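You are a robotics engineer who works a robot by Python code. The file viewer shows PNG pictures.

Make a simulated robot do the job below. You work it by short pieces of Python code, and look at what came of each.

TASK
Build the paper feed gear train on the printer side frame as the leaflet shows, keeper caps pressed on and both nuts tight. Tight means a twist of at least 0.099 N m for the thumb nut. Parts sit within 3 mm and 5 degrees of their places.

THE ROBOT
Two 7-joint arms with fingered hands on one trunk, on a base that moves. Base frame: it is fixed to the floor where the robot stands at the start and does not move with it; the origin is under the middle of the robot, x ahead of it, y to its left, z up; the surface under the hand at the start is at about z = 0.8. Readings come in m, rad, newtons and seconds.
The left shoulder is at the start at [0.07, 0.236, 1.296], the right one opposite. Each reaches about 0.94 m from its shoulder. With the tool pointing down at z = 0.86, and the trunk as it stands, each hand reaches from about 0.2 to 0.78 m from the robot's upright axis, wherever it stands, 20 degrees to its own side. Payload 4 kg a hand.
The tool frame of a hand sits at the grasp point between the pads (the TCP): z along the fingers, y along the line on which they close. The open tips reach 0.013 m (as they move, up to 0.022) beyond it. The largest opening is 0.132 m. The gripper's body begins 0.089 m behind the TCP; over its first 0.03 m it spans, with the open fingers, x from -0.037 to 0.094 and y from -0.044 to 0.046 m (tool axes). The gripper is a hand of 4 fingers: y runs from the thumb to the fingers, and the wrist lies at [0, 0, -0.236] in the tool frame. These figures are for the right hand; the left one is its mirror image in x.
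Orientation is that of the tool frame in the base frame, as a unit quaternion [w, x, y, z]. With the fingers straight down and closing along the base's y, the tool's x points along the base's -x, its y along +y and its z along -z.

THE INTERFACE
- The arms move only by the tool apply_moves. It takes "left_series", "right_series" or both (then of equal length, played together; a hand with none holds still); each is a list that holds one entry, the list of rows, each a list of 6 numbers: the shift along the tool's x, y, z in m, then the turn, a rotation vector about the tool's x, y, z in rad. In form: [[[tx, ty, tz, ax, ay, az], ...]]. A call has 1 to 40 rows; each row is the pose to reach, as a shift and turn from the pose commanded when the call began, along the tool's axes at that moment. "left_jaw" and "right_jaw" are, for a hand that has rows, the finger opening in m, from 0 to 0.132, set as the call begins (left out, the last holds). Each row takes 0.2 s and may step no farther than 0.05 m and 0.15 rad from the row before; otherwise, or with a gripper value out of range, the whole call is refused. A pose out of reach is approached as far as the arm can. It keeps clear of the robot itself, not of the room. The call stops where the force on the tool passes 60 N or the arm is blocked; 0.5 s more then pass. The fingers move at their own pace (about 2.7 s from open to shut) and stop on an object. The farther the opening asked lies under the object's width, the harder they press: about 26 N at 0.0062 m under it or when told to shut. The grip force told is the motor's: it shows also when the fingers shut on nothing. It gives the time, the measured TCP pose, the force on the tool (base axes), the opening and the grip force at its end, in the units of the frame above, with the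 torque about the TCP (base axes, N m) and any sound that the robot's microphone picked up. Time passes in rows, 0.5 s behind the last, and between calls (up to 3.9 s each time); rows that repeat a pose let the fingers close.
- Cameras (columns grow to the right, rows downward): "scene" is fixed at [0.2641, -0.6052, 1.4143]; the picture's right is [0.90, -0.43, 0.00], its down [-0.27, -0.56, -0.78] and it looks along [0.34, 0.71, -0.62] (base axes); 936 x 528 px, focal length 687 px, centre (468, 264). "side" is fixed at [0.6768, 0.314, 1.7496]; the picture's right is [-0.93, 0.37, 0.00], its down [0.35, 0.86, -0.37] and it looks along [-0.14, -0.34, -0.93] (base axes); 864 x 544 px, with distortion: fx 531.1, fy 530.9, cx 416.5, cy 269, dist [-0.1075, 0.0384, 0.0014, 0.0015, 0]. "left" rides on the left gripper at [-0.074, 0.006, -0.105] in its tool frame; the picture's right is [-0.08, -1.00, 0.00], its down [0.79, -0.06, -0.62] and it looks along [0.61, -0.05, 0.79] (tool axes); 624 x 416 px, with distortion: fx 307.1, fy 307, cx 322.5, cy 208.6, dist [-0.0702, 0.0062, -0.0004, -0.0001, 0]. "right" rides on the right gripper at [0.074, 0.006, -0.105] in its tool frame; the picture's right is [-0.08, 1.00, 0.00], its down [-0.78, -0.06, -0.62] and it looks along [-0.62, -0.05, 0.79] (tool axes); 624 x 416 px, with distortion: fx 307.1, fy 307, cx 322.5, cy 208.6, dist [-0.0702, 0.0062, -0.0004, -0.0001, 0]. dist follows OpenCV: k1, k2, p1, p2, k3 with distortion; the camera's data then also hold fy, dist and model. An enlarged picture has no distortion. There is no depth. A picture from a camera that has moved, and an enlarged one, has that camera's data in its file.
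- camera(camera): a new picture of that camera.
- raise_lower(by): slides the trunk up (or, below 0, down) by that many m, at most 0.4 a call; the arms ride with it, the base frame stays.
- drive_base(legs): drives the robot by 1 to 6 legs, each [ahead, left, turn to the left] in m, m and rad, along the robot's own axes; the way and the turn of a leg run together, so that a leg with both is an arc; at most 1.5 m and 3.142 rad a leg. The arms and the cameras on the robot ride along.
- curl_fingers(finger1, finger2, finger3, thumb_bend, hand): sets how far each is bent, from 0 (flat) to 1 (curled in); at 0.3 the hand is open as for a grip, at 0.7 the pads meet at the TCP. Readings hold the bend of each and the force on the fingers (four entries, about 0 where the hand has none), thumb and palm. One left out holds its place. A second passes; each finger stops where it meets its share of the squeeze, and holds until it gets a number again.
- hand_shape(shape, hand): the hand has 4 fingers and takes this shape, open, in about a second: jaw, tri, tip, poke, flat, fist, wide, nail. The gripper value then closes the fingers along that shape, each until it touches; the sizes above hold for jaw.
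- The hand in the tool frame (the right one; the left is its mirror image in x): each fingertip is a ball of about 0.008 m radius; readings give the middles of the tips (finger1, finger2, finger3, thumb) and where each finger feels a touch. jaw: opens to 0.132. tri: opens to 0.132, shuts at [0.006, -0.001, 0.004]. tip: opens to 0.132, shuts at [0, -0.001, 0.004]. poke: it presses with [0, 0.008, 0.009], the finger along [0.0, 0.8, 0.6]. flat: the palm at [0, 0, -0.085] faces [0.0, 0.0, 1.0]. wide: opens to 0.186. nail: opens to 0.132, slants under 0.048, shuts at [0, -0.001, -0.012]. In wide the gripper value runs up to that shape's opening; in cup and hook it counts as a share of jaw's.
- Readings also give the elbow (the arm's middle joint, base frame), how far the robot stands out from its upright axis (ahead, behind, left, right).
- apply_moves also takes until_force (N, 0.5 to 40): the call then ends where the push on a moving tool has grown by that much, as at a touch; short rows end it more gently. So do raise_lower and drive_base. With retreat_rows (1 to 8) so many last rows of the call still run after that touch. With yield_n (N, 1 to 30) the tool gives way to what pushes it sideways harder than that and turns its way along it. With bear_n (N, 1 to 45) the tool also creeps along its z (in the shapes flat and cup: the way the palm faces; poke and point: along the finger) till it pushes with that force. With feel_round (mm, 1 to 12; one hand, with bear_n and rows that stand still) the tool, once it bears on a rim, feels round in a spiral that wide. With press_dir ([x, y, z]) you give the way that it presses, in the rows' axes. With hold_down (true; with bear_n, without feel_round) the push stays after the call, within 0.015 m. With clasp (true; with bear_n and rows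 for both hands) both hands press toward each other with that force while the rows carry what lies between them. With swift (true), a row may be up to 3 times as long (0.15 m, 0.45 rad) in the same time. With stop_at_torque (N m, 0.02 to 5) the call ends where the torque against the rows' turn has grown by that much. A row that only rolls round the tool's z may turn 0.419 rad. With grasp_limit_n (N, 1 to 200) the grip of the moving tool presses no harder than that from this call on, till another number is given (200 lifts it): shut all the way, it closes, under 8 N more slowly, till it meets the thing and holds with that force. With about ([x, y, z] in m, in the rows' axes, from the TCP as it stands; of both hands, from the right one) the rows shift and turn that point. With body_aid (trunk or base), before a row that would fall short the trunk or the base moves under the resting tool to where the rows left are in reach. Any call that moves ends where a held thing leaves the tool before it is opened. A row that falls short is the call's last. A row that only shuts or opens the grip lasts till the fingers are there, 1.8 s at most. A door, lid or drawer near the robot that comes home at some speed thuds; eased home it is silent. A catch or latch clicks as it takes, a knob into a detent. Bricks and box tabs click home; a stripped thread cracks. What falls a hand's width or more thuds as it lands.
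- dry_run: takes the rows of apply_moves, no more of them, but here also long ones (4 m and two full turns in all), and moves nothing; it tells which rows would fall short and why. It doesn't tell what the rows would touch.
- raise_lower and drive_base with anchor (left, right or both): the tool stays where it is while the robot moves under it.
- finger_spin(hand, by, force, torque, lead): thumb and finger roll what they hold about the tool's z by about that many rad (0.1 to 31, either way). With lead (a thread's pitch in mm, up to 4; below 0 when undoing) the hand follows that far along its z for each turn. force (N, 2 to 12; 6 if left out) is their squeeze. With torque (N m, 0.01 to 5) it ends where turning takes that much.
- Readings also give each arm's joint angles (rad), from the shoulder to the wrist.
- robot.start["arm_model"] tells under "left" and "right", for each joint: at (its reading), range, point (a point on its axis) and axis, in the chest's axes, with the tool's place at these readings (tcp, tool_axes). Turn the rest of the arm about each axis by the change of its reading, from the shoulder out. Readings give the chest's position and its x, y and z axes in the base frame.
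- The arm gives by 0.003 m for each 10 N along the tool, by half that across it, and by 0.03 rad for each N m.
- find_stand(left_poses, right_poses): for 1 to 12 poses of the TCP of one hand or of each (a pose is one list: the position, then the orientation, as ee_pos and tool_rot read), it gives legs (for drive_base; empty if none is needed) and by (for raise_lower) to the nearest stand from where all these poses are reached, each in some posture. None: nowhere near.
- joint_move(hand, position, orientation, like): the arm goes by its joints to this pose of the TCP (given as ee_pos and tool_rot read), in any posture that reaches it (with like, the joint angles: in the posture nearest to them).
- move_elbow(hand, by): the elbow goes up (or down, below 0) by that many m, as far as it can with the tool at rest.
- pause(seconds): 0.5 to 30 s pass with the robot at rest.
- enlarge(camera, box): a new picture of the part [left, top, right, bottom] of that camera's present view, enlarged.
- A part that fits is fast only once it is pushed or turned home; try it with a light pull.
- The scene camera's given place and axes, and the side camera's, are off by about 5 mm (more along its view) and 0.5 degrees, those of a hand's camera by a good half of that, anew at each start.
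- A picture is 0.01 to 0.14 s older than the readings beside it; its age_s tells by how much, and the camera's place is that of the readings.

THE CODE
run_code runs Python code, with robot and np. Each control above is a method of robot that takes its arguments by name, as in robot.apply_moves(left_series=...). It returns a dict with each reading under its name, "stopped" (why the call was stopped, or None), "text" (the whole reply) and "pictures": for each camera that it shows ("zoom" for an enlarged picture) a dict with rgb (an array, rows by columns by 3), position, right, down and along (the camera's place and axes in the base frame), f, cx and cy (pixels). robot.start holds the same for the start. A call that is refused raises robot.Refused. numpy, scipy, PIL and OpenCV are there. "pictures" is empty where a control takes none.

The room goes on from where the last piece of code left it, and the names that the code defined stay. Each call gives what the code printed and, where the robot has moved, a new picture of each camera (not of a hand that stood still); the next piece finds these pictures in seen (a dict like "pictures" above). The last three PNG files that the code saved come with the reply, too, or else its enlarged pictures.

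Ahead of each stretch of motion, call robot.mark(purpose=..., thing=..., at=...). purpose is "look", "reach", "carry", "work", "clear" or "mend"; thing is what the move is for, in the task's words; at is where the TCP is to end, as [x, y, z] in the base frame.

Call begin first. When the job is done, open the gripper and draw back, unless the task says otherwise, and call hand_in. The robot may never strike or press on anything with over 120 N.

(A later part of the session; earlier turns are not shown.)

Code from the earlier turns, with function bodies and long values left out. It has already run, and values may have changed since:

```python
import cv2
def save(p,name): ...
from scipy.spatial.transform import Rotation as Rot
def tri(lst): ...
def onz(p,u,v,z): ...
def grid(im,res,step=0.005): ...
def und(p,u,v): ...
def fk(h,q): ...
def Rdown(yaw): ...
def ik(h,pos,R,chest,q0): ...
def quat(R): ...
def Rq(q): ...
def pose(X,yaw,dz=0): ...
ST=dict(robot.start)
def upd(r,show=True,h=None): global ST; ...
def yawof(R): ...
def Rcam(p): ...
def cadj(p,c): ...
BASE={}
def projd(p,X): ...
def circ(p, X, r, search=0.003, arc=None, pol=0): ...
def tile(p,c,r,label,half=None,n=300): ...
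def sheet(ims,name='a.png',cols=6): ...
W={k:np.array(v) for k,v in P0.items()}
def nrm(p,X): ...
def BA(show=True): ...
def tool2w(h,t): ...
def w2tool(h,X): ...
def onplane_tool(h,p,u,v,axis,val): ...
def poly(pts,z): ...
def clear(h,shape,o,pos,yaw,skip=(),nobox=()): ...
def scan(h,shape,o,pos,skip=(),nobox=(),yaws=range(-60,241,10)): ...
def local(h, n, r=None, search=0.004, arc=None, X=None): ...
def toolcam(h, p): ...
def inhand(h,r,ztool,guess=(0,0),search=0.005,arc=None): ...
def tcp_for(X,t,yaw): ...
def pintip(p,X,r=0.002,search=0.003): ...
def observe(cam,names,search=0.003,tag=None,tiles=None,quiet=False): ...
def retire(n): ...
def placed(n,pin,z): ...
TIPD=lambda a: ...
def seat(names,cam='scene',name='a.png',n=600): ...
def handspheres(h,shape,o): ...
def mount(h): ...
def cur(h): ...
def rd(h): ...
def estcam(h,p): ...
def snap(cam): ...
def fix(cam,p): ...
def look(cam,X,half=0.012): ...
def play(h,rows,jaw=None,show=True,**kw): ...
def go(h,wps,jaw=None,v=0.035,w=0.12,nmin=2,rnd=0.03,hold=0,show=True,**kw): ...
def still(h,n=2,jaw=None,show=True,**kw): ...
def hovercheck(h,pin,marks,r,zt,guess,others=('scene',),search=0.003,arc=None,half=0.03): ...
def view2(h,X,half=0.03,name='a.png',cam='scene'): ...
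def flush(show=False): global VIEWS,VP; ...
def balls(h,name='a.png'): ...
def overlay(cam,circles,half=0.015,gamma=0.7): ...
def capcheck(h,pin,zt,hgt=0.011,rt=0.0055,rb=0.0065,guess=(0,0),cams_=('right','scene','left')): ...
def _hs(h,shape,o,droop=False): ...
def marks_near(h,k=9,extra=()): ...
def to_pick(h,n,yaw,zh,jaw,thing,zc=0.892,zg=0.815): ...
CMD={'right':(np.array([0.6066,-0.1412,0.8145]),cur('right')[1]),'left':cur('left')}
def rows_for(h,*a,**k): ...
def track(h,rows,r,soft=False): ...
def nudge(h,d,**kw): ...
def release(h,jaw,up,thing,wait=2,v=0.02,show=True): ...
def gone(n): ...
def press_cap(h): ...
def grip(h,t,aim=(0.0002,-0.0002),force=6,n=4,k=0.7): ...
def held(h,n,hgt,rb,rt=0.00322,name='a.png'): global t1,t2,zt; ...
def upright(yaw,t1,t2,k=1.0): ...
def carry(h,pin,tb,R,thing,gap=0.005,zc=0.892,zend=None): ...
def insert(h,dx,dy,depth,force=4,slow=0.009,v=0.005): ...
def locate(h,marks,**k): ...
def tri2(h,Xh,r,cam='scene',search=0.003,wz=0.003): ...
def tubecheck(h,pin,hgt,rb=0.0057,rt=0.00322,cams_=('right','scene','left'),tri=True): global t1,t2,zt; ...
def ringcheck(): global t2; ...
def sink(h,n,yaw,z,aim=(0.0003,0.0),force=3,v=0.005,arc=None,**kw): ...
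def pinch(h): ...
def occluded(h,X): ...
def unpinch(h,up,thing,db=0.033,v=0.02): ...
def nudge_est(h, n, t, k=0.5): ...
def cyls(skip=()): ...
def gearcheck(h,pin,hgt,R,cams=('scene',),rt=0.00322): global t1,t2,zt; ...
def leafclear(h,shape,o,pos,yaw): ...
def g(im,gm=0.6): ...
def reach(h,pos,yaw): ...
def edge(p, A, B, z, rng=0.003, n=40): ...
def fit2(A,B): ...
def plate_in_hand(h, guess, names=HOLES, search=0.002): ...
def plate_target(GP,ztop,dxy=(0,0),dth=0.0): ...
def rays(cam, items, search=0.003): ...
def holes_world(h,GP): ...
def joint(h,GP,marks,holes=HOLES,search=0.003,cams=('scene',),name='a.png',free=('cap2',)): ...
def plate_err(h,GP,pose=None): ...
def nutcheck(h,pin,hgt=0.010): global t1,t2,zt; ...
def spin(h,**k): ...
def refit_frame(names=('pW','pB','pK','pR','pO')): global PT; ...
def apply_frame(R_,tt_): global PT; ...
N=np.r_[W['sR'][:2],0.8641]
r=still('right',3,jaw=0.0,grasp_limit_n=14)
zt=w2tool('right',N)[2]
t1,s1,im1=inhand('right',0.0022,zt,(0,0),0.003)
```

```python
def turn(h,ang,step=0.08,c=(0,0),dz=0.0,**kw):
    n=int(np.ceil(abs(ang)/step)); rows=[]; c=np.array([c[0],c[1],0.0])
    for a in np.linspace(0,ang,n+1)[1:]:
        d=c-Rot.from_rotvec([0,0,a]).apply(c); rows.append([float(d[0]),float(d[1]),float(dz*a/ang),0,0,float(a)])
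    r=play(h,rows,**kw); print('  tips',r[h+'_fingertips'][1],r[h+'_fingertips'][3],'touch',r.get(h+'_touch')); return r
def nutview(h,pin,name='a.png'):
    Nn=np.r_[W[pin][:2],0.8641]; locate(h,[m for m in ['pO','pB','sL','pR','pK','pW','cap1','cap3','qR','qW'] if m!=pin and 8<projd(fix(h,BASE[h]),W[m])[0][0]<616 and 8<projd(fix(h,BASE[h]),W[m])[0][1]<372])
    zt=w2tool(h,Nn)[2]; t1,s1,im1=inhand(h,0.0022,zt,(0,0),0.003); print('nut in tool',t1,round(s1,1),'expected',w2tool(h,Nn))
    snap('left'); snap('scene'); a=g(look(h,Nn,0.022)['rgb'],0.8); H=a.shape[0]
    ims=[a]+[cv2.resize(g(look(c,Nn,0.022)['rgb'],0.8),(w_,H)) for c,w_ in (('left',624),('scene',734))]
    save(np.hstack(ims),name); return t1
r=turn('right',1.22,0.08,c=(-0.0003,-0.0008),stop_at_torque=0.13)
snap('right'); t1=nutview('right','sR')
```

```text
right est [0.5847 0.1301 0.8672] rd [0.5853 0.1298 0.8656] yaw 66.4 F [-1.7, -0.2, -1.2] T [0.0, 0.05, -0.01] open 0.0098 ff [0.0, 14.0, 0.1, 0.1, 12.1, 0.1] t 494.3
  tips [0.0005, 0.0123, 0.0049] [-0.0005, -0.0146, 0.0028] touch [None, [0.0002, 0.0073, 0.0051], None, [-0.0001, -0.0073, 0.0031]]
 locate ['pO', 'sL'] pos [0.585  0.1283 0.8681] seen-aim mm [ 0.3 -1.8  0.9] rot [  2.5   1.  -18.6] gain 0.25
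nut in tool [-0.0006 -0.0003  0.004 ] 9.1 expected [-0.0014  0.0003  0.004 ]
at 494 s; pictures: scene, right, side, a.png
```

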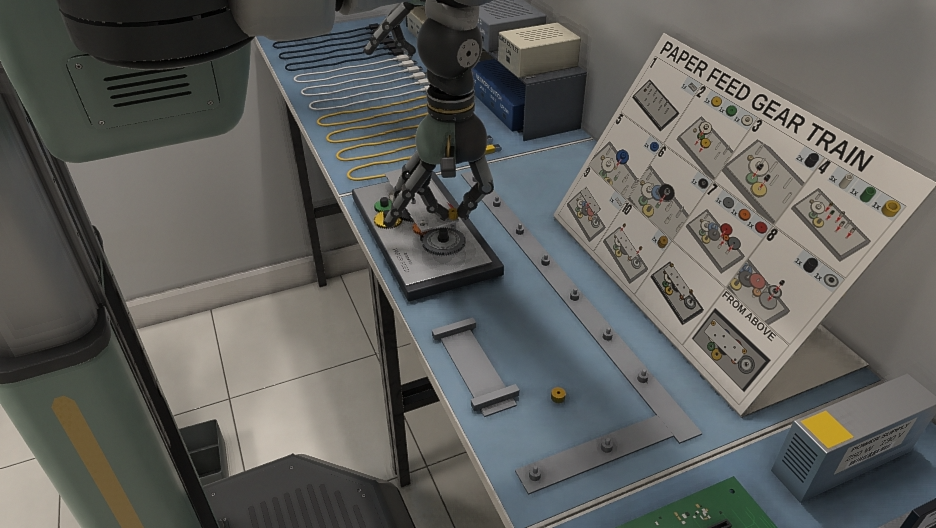

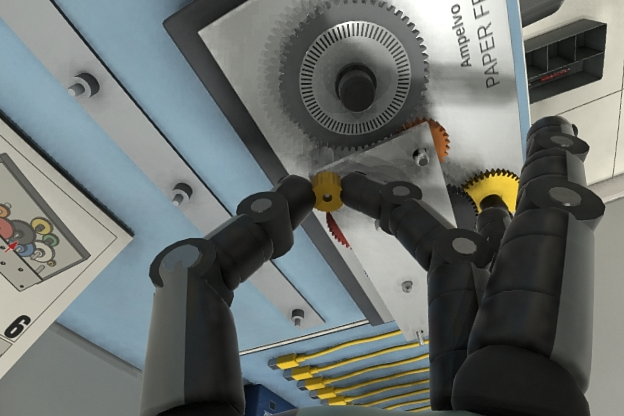

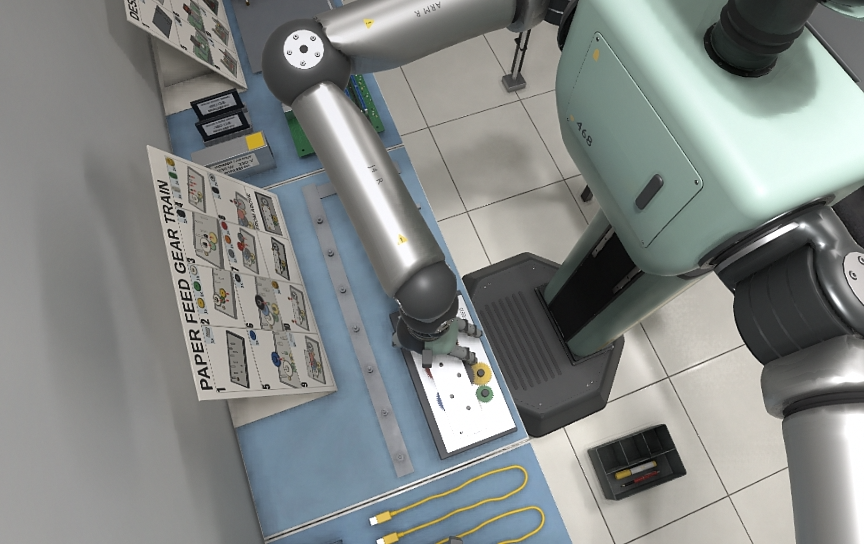

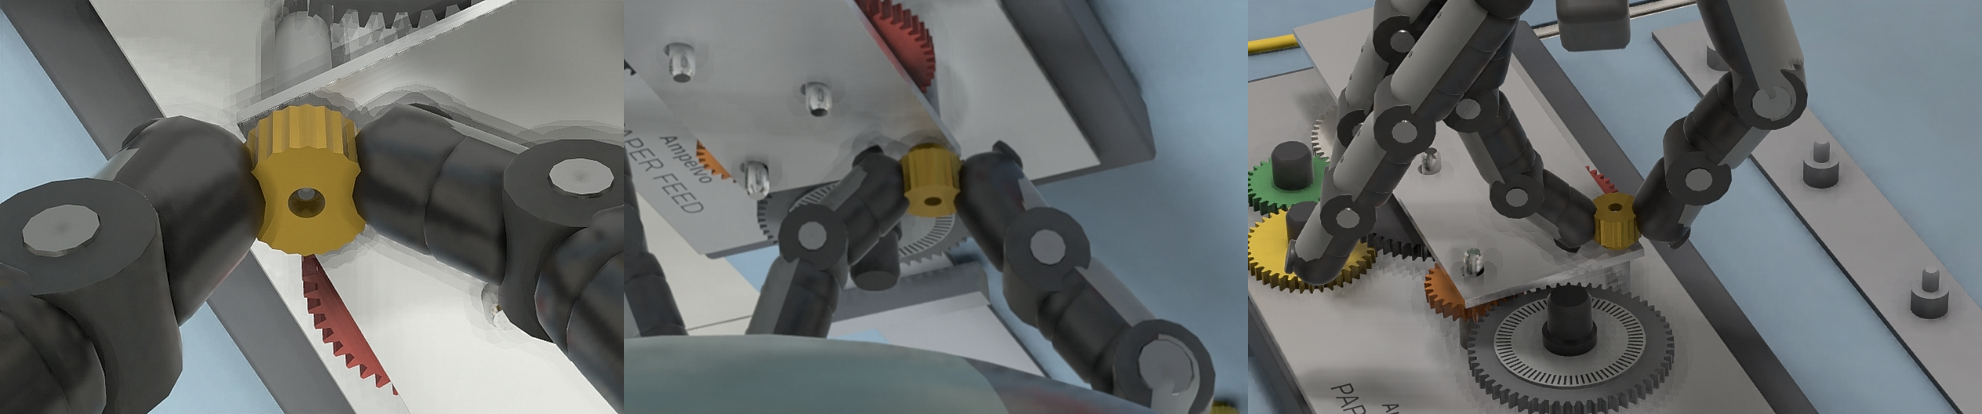

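```python
def back(h,yaw_to,target,jaw=0.017,up=0.0025):
    p0,R0=CMD[h]; ang=-np.radians(yaw_to-(yawof(R0)%360 if yawof(R0)<-60 else yawof(R0))); n=int(np.ceil(abs(ang)/0.36))
    rows=[[0.0]*6,[0,0,-up,0,0,0]]+[[0,0,-up,0,0,float(a)] for a in np.linspace(0,ang,n+1)[1:]]
    d=R0.T@(np.array(target)-p0); rows+=[[float(d[0]),float(d[1]),float((d[2]-up)/2),0,0,float(ang)],[float(d[0]),float(d[1]),float(d[2]),0,0,float(ang)]]
    return play(h,rows,jaw=jaw)
def stroke(h,ang,step=0.1,c=(0,-0.0006),force=14,torque=0.13,dz=0.0):
    n=int(np.ceil(abs(ang)/step)); rows=[[0.0]*6]; c=np.array([c[0],c[1],0.0])
    for a in np.linspace(0,ang,n+1)[1:]:
        d=c-Rot.from_rotvec([0,0,a]).apply(c); rows.append([float(d[0]),float(d[1]),float(dz*a/ang),0,0,float(a)])
    r=play(h,rows,jaw=0.0,grasp_limit_n=force,stop_at_torque=torque); print('  tips',r[h+'_fingertips'][1],r[h+'_fingertips'][3],'touch',r.get(h+'_touch')); return r
print(yawof(Rdown(np.radians(215))),CMD['right'][0])
scan('right','tip',0.017,[*W['sR'][:2],0.8672],skip=('sR',),nobox=('cover',),yaws=range(140,231,10))
CMD['right']=(np.array([0.5850,0.1298,0.8671]),Rdown(np.radians(66.4)))
tg=tcp_for(np.r_[W['sR'][:2],0.8673],[0,-0.0006,0],215)
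r=back('right',215,tg); print(r.get('right_touch'))
snap('right'); t1=nutview('right','sR')
```

```text
-145.0 [0.5848 0.1296 0.8674]
right tip 140:4 150:5 160:7 170:7 180:7 190:7 200:7 210:7 220:7 230:7
right est [0.5857 0.1292 0.8673] rd [0.5856 0.1291 0.8679] yaw -145.4 F [0.7, 0.3, 0.4] T [0.01, 0.0, 0.03] open 0.0179 ff [0.1, 0.1, 0.0, 0.0, 0.0, 0.0] t 497.7
None
 locate ['pB', 'pR', 'pK', 'pW', 'cap1', 'cap3'] pos [0.5853 0.1293 0.8676] seen-aim mm [-0.4  0.1  0.3] rot [ 0.1 -2.7 -7. ] gain 0.22
nut in tool [ 0.0001 -0.0003  0.0035] 7.0 expected [ 0.0003 -0.0003  0.0035]
at 498 s; pictures: scene, right, side, a.png
```

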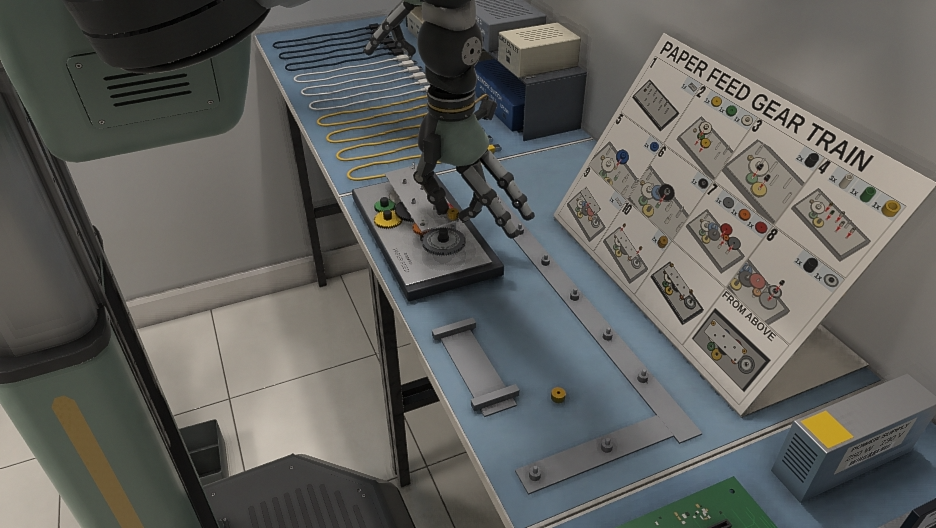

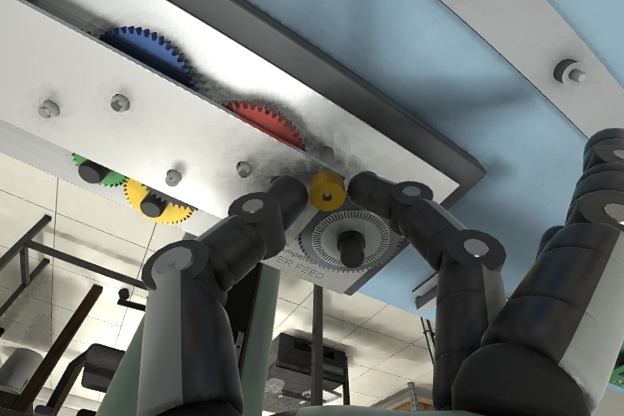

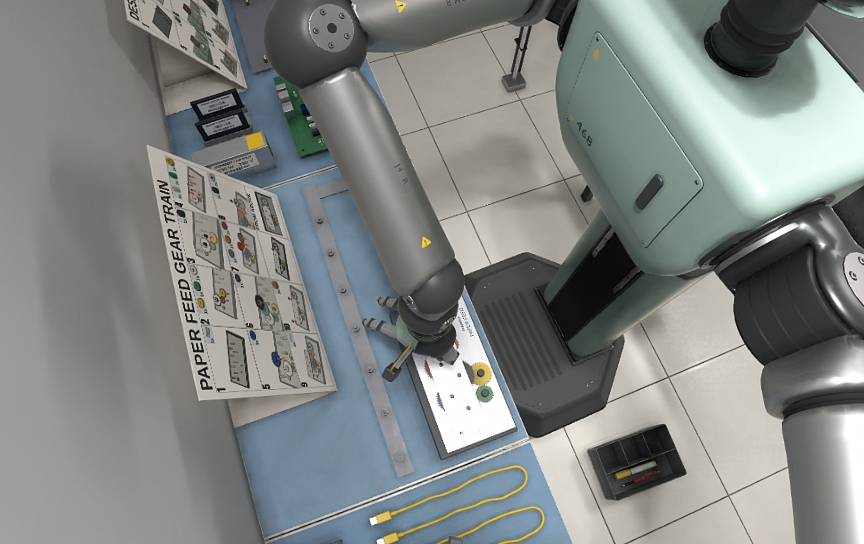

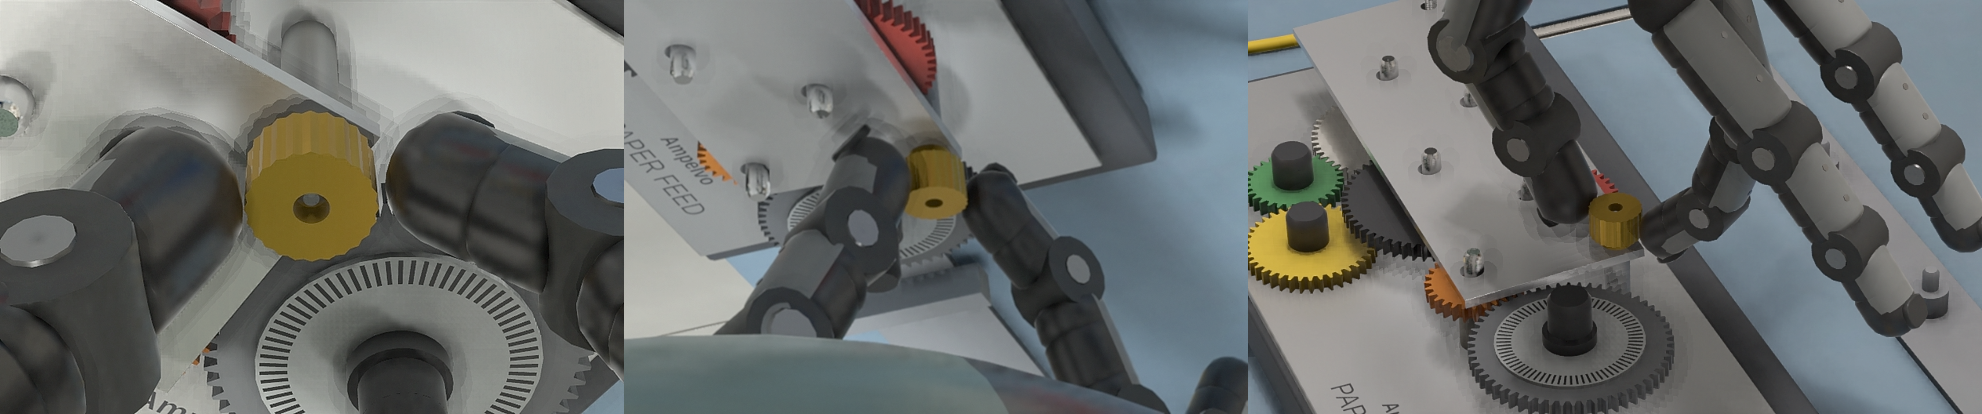

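```python
CMD['right']=(CMD['right'][0],CMD['right'][1])
r=stroke('right',2.6,0.1,force=13,dz=0.0008)
snap('right'); t1=nutview('right','sR')
```

```text
right est [0.5847 0.1299 0.8666] rd [0.5839 0.1294 0.866 ] yaw 65.9 F [-2.7, -0.2, -0.7] T [0.03, 0.03, 0.02] open 0.0134 ff [0.0, 11.9, 0.0, 0.0, 10.5, 0.0] t 504.2
  tips [0.0003, 0.0117, 0.0039] [0.0, -0.0147, 0.0026] touch [None, [-0.0007, 0.0068, 0.0048], None, [0.0006, -0.0086, 0.0034]]
 locate ['pO', 'sL'] pos [0.5851 0.1287 0.8677] seen-aim mm [ 0.4 -1.3  1.1] rot [  2.8   1.2 -19.6] gain 0.21
nut in tool [-0.0001 -0.0004  0.0036] 9.3 expected [-0.001   0.0002  0.0036]
at 504 s; pictures: scene, right, side, a.png
```

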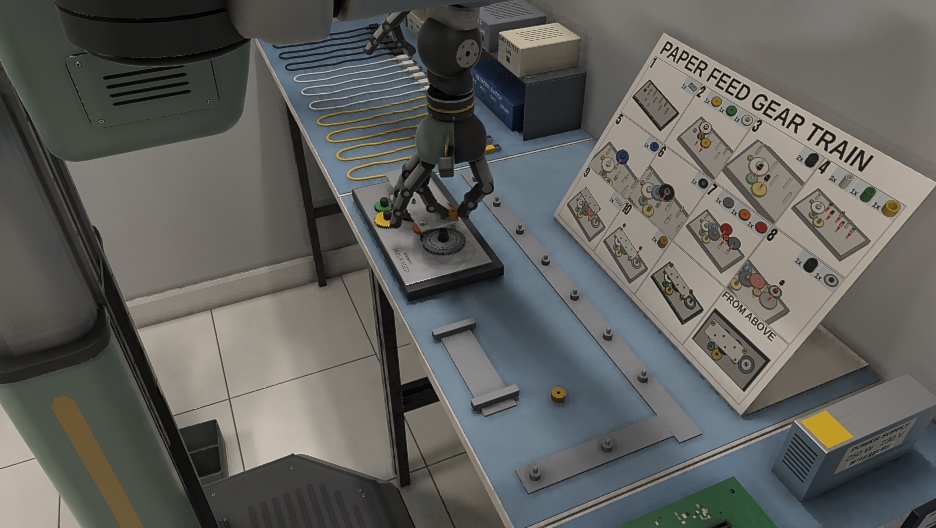

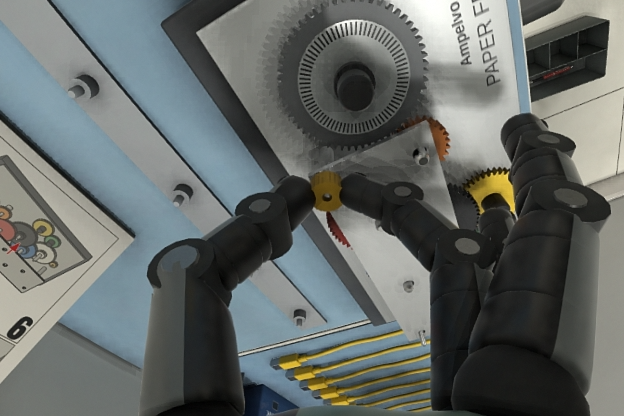

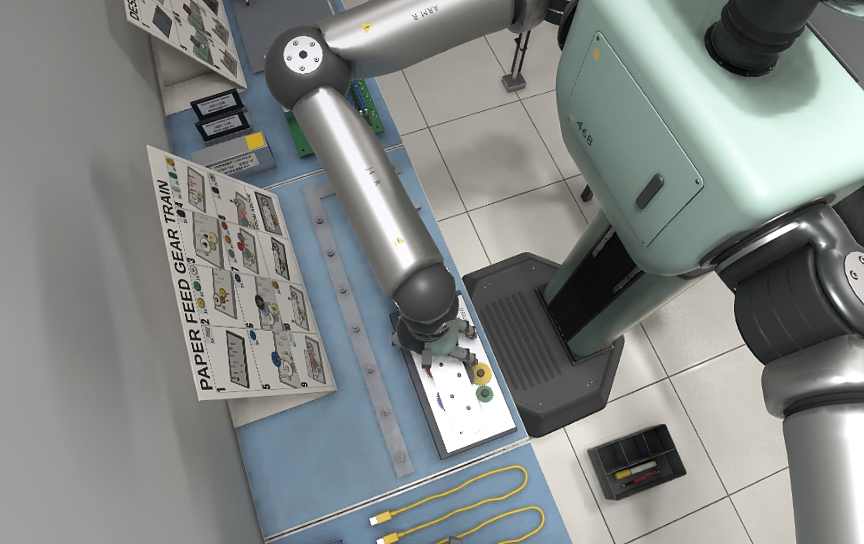

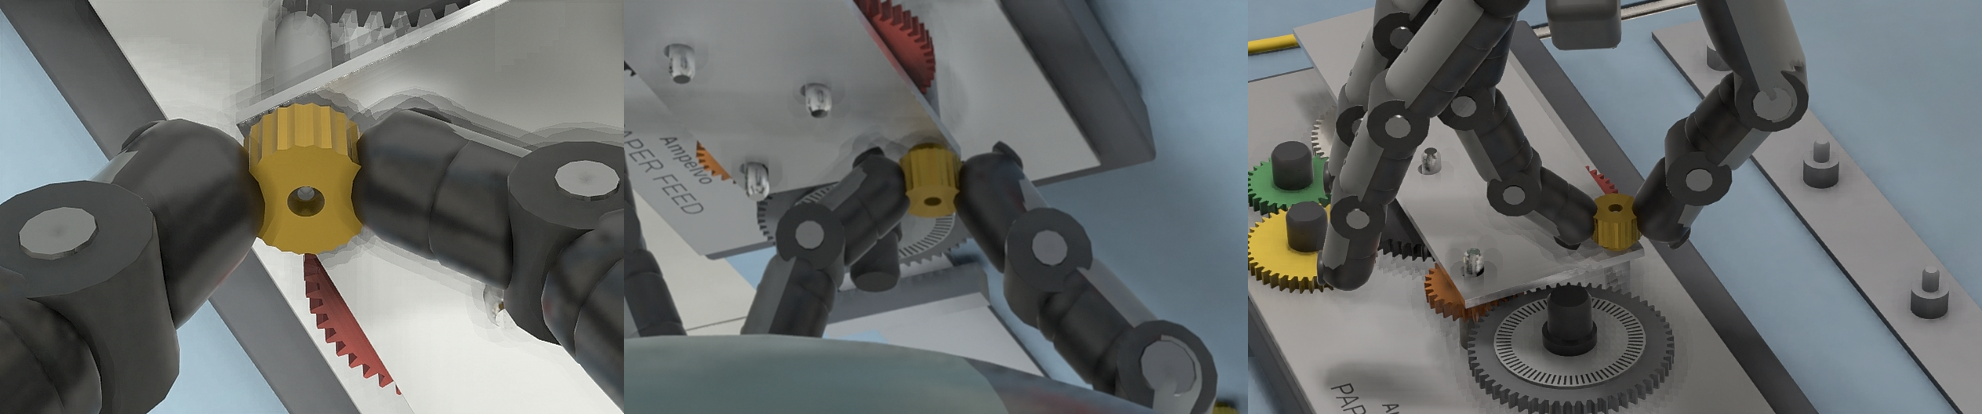

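```python
def ztop(X,r,cam='scene',search=0.002):
    p=look(cam,X,0.012); c,s=circ(p,X,r,search); o=np.array(p['position']); d=c-o; k=((X[:2]-o[:2])@d[:2])/(d[:2]@d[:2]); P=o+k*d
    return round(P[2],5),round(float(np.linalg.norm(P[:2]-X[:2])*1000),2),round(s,1)
snap('scene'); snap('left'); locate('left',['pW','pB','pK','pR','pO','sL','mot','qR','qB'])
print('nut',ztop(np.r_[W['sR'][:2],0.8636],0.0022),ztop(np.r_[W['sR'][:2],0.8636],0.0022,'left'))
print('plate at sL',ztop(np.r_[W['sL'][:2],0.852],0.0027),ztop(np.r_[W['sL'][:2],0.852],0.0027,'left'))
print('plate at pO',ztop(np.r_[W['pO'][:2],0.850],0.0036),ztop(np.r_[W['pO'][:2],0.850],0.0036,'left'))
print('plate at pR',ztop(np.r_[W['pR'][:2],0.851],0.0036,'left'))
CMD['right']=(np.array([0.5845,0.1298,0.8667]),Rdown(np.radians(65.9)))
tg=tcp_for(np.r_[W['sR'][:2],0.8669],[0,-0.0006,0],215)
r=back('right',215,tg); print(r.get('right_touch'))
snap('right'); t1=nutview('right','sR')
if max(r['right_finger forces'])<1.5 and np.hypot(t1[0],t1[1]+0.0006)<0.0016:
    r=stroke('right',2.6,0.1,force=13,dz=0.0006)
    snap('right'); t1=nutview('right','sR'); print('nut',ztop(np.r_[W['sR'][:2],0.8636],0.0022),ztop(np.r_[W['sR'][:2],0.8636],0.0022,'left'))
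```

```text
locate ['pW', 'pO', 'sL', 'mot'] pos [0.6895 0.44   0.9592] seen-aim mm [-0.5  0.1 -0.3] rot [-2.7 -2.3  3.3] gain 0.44
nut (np.float64(0.86385), 0.0, 6.3) (np.float64(0.86391), 0.1, 7.2)
plate at sL (np.float64(0.85252), 0.64, 5.0) (np.float64(0.85113), 0.76, 7.4)
plate at pO (np.float64(0.84944), 0.67, 5.7) (np.float64(0.84909), 0.58, 5.6)
plate at pR (np.float64(0.85049), 0.75, 4.9)
right est [0.5857 0.1292 0.8669] rd [0.5862 0.1274 0.867 ] yaw -145.0 F [-0.6, -0.7, 0.9] T [0.0, 0.01, -0.01] open 0.0158 ff [0.0, 1.6, 0.0, 0.1, 1.6, 0.0] t 506.9
[None, [0.0017, 0.0076, 0.0044], None, [-0.0016, -0.0096, 0.0029]]
 locate ['pB', 'pR', 'pK', 'pW', 'cap1', 'cap3'] pos [0.5854 0.1291 0.8675] seen-aim mm [-0.3 -0.1  0.6] rot [ 3.5 -1.9  2.1] gain 0.20
nut in tool [ 0.0004 -0.0006  0.0034] 7.2 expected [ 0.0003 -0.0005  0.0034]
at 507 s; pictures: scene, right, side, a.png
```

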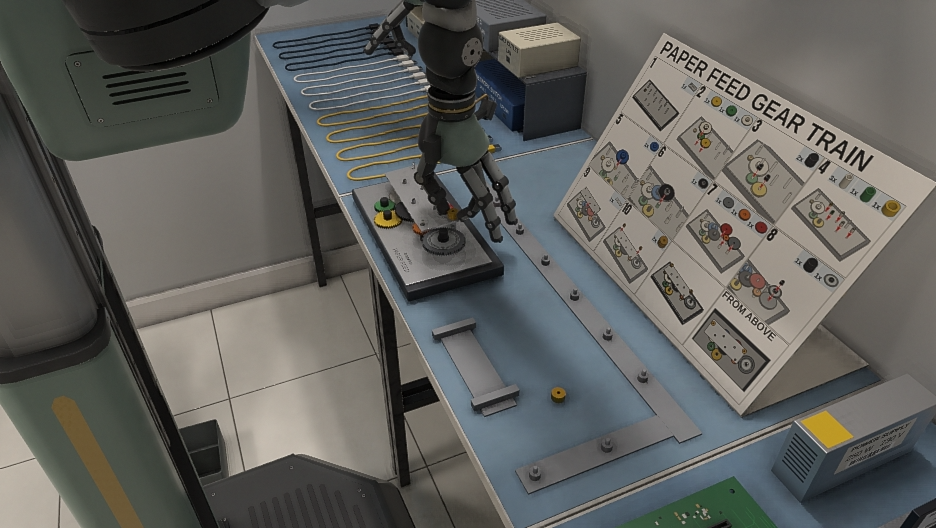

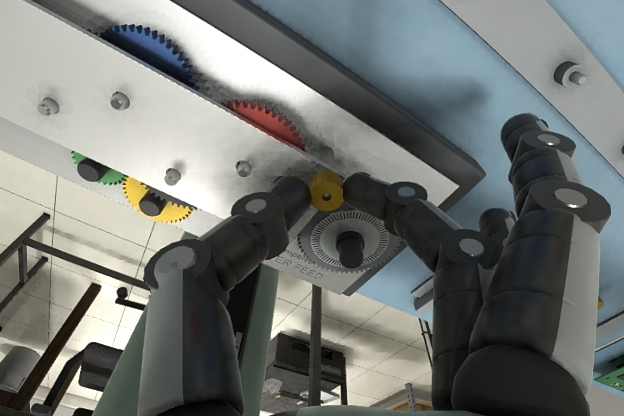

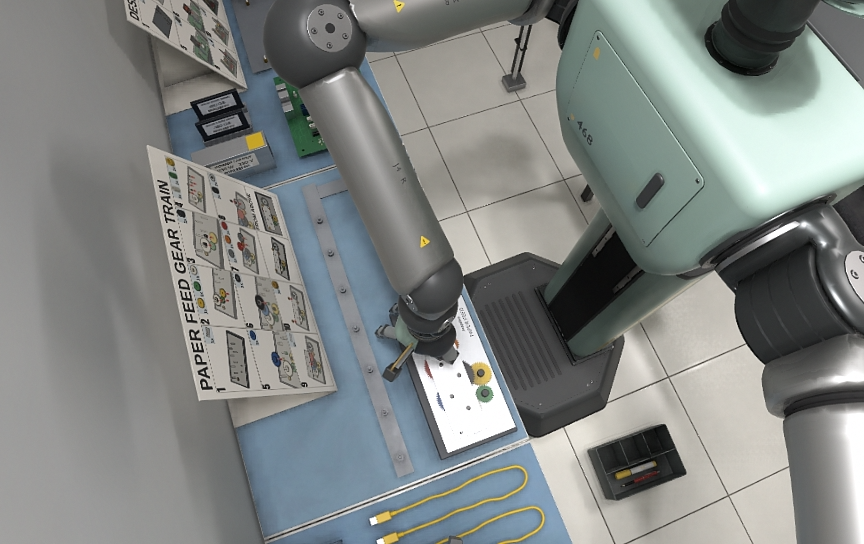

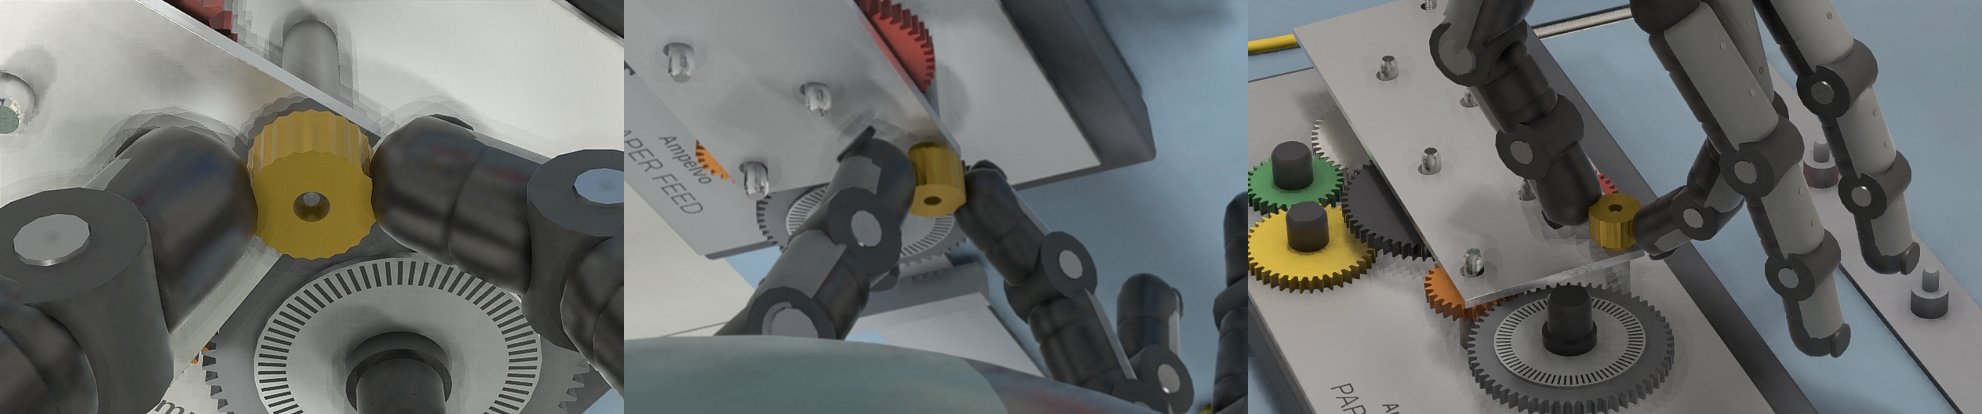

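```python
snap('scene'); snap('left'); Nn=np.r_[W['sR'][:2],0.8636]
print('nut before',ztop(Nn,0.0022),ztop(Nn,0.0022,'left'))
r=stroke('right',2.6,0.1,force=13,dz=0.0006)
snap('right'); t1=nutview('right','sR'); print('nut',ztop(Nn,0.0022),ztop(Nn,0.0022,'left'))
```

```text
nut before (np.float64(0.86385), 0.02, 6.1) (np.float64(0.86366), 0.1, 8.2)
right est [0.5847 0.1299 0.8664] rd [0.5845 0.1298 0.8666] yaw 65.8 F [-0.2, -1.7, 1.4] T [0.0, 0.02, 0.01] open 0.0135 ff [0.0, 10.3, 0.1, 0.1, 11.4, 0.2] t 513.0
  tips [0.0006, 0.0117, 0.0041] [-0.0002, -0.0147, 0.0041] touch [None, [0.0003, 0.007, 0.0036], None, [-0.0007, -0.0088, 0.0032]]
 locate ['pO', 'sL'] pos [0.5853 0.13   0.8669] seen-aim mm [0.5 0.1 0.5] rot [ 2.2  0.  -2.9] gain 0.19
nut in tool [ 0.0005 -0.0004  0.0028] 9.3 expected [ 0.0002 -0.0002  0.0028]
nut (np.float64(0.86355), 0.0, 6.0) (np.float64(0.86347), 0.17, 7.0)
at 513 s; pictures: scene, right, side, a.png
```

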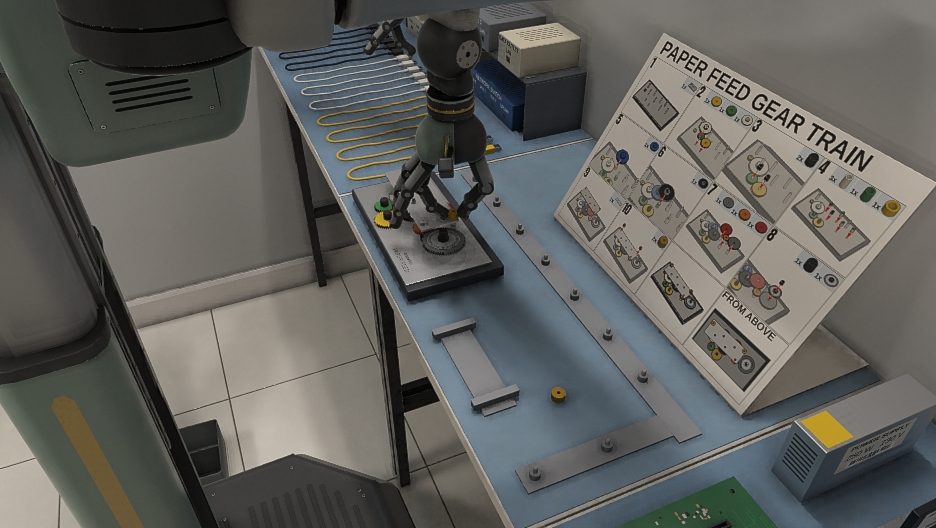

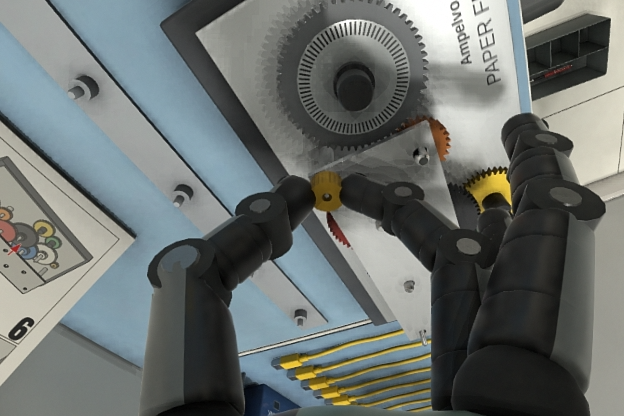

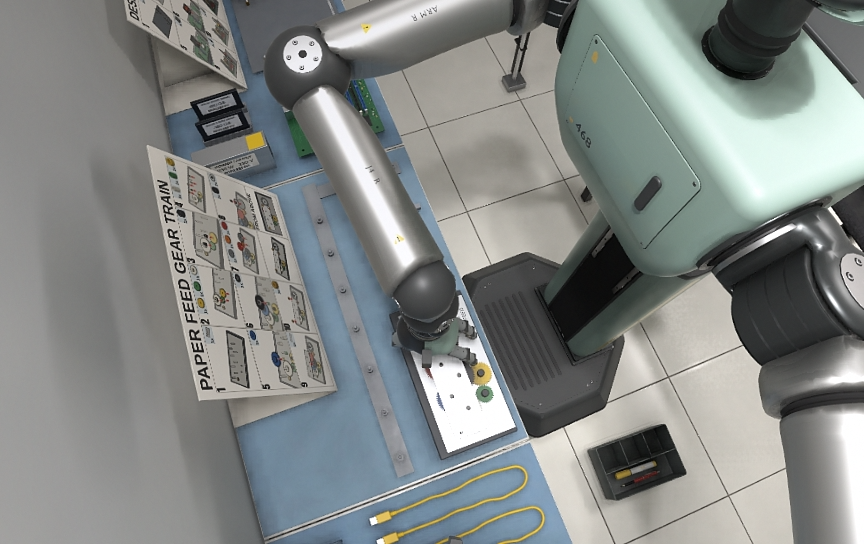

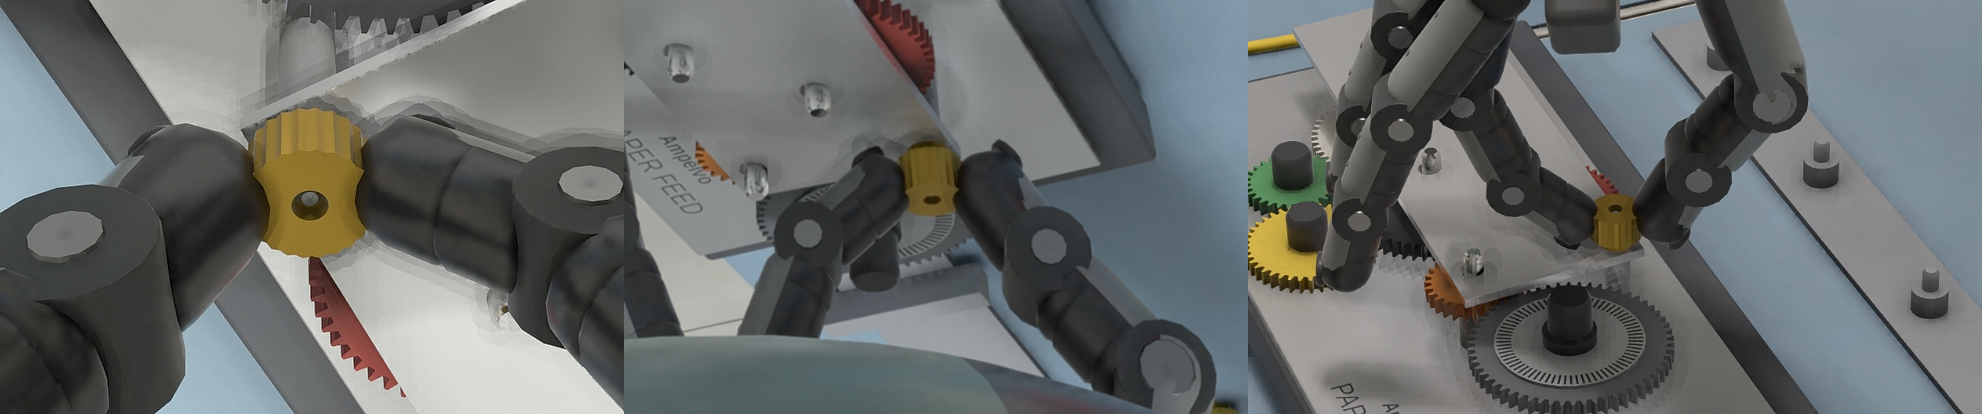

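```python
def cycle(pin,z,yaw0=215,yaw1=66,force=13,dz=0.0005,torque=0.13,step=0.1):
    Nn=np.r_[W[pin][:2],0.8634]
    tg=tcp_for(np.r_[W[pin][:2],z],[0,-0.0006,0],yaw0)
    r=back('right',yaw0,tg,jaw=0.0205); print(r.get('right_touch'))
    snap('right'); t1=nutview('right',pin)
    if max(r['right_finger forces'])<2.0 and np.hypot(t1[0],t1[1]+0.0006)<0.0017:
        r=stroke('right',np.radians(yaw0-yaw1),step,force=force,dz=dz,torque=torque)
        snap('right'); t1=nutview('right',pin); print('nut',ztop(Nn,0.0022),ztop(Nn,0.0022,'left'))
        print('plate at pO',ztop(np.r_[W['pO'][:2],0.850],0.0036),ztop(np.r_[W['pO'][:2],0.850],0.0036,'left'))
    return r
r=cycle('sR',0.8664)
```

```text
right est [0.5857 0.1292 0.8664] rd [0.5864 0.1285 0.8651] yaw -145.0 F [-0.2, 0.6, 1.3] T [0.04, 0.02, 0.01] open 0.0206 ff [0.1, 0.1, 0.1, 0.0, 1.6, 0.1] t 516.4
[None, None, None, [0.0057, -0.0222, 0.013]]
 locate ['pB', 'pR', 'pK', 'pW', 'cap1', 'cap3'] pos [0.5861 0.1289 0.8663] seen-aim mm [ 0.4 -0.3 -0.1] rot [ 6.  -1.8  0.3] gain 0.18
nut in tool [ 0.0001 -0.001   0.0022] 7.1 expected [-0.0002 -0.001   0.0022]
right est [0.5849 0.1299 0.8659] rd [0.5857 0.1279 0.8661] yaw 65.9 F [-1.3, 0.2, 1.6] T [-0.01, 0.0, 0.03] open 0.0097 ff [0.0, 13.6, 0.0, 0.0, 10.9, 0.1] t 523.0
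  tips [-0.0001, 0.0122, 0.0051] [0.0001, -0.0147, 0.0026] touch [None, [-0.0003, 0.0066, 0.0057], None, [0.0009, -0.0085, 0.0032]]
 locate ['pO', 'sL'] pos [0.5852 0.129  0.867 ] seen-aim mm [ 0.4 -0.9  1.1] rot [  3.2   1.  -16.5] gain 0.18
nut in tool [ 0.0005 -0.0002  0.0029] 9.8 expected [-0.0006  0.0002  0.0029]
nut (np.float64(0.86327), 0.0, 6.1) (np.float64(0.86341), 0.11, 7.0)
plate at pO (np.float64(0.85138), 0.09, 4.7) (np.float64(0.84975), 0.04, 6.0)
at 523 s; pictures: scene, right, side, a.png
```

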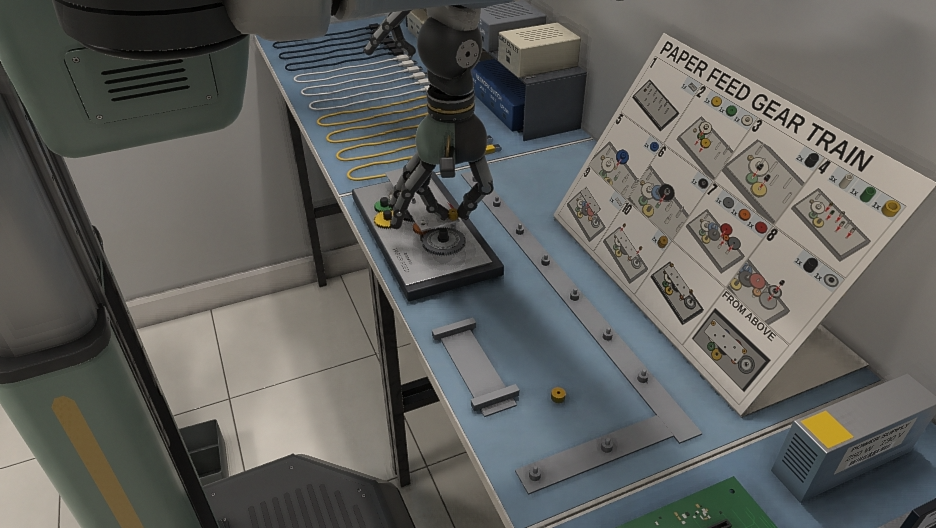

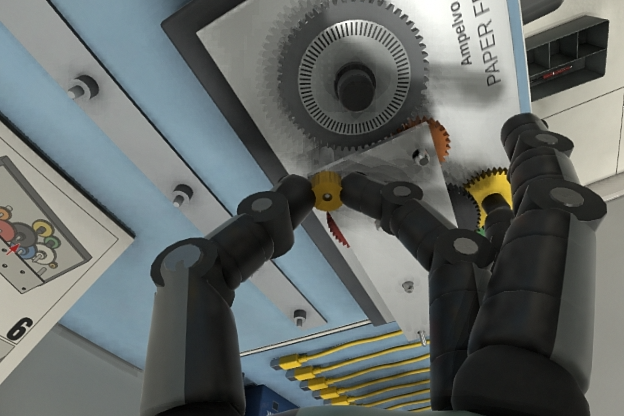

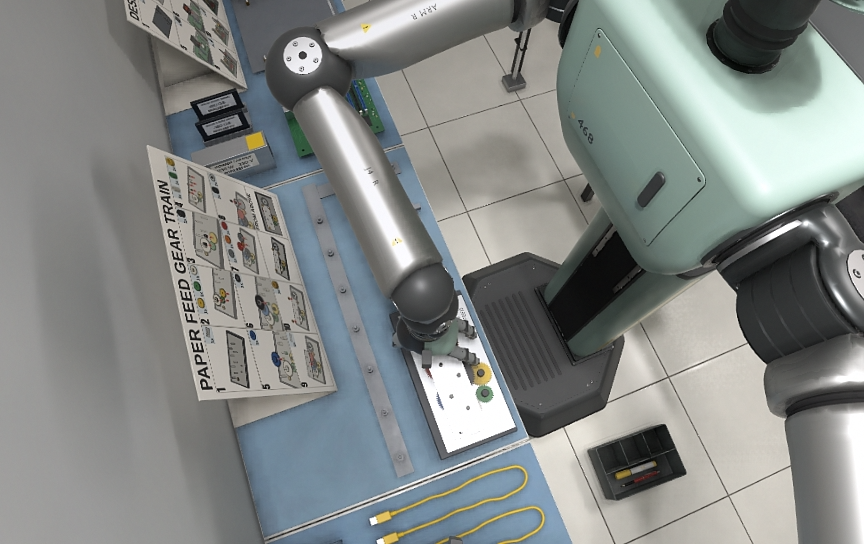

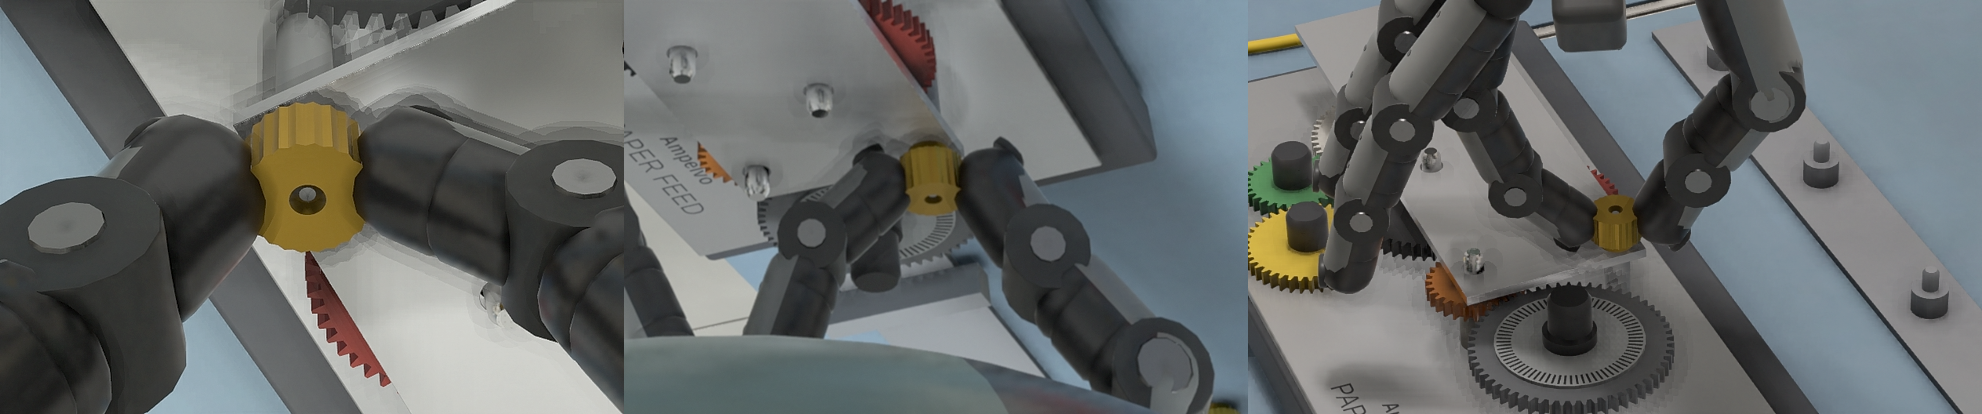

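```python
r=cycle('sR',0.8663,yaw0=138,yaw1=66,force=15,dz=0.0,step=0.06)
print(r['stopped'])
```

```text
right est [0.5849 0.1292 0.8663] rd [0.5851 0.1291 0.8658] yaw 138.2 F [0.1, -0.5, 0.5] T [0.02, -0.01, 0.01] open 0.021 ff [0.1, 0.0, 0.0, 0.0, 0.0, 0.0] t 525.9
None
 locate ['pO', 'pR', 'pK', 'pW', 'cap1', 'cap3'] pos [0.5852 0.13   0.8659] seen-aim mm [ 0.3  0.7 -0.4] rot [-2.  -1.3  1.2] gain 0.18
nut in tool [0.0007 0.0002 0.0018] 6.9 expected [0.0003 0.0001 0.0018]
  !! estimate differs from reading 0.003612377438018646 0.1876826242201108
right est [0.5876 0.1274 0.8647] rd [0.5876 0.1274 0.8647] yaw 127.3 F [1.3, -1.2, -0.2] T [-0.15, 0.04, 0.04] open 0.0118 ff [0.0, 13.7, 0.0, 0.0, 11.9, 0.0] t 528.6
  TEXT: ['stopped in row 5 (right hand): the torque grew by the amount asked; the commanded pose is now the measured one']
  tips [-0.0004, 0.0132, 0.0047] [0.0, -0.0131, 0.0035] touch [None, [-0.0031, 0.0102, 0.0096], None, [-0.0019, -0.0081, 0.0042]]
 locate ['pO', 'pB', 'pR', 'pK', 'pW', 'cap1', 'cap3'] pos [0.5872 0.1278 0.8655] seen-aim mm [-0.4  0.4  0.8] rot [-1.2 -1.3 -2.1] gain 0.18
nut in tool [-0.0021  0.0004  0.0013] 7.9 expected [-0.0027  0.0003  0.0013]
nut (np.float64(0.86389), 2.1, 3.9) (np.float64(0.86353), 0.27, 5.0)
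plate at pO (np.float64(0.85078), 0.58, 6.3) (np.float64(0.85031), 0.69, 6.1)
stopped in row 5 (right hand): the torque grew by the amount asked; the commanded pose is now the measured one
at 529 s; pictures: scene, right, side, a.png
```

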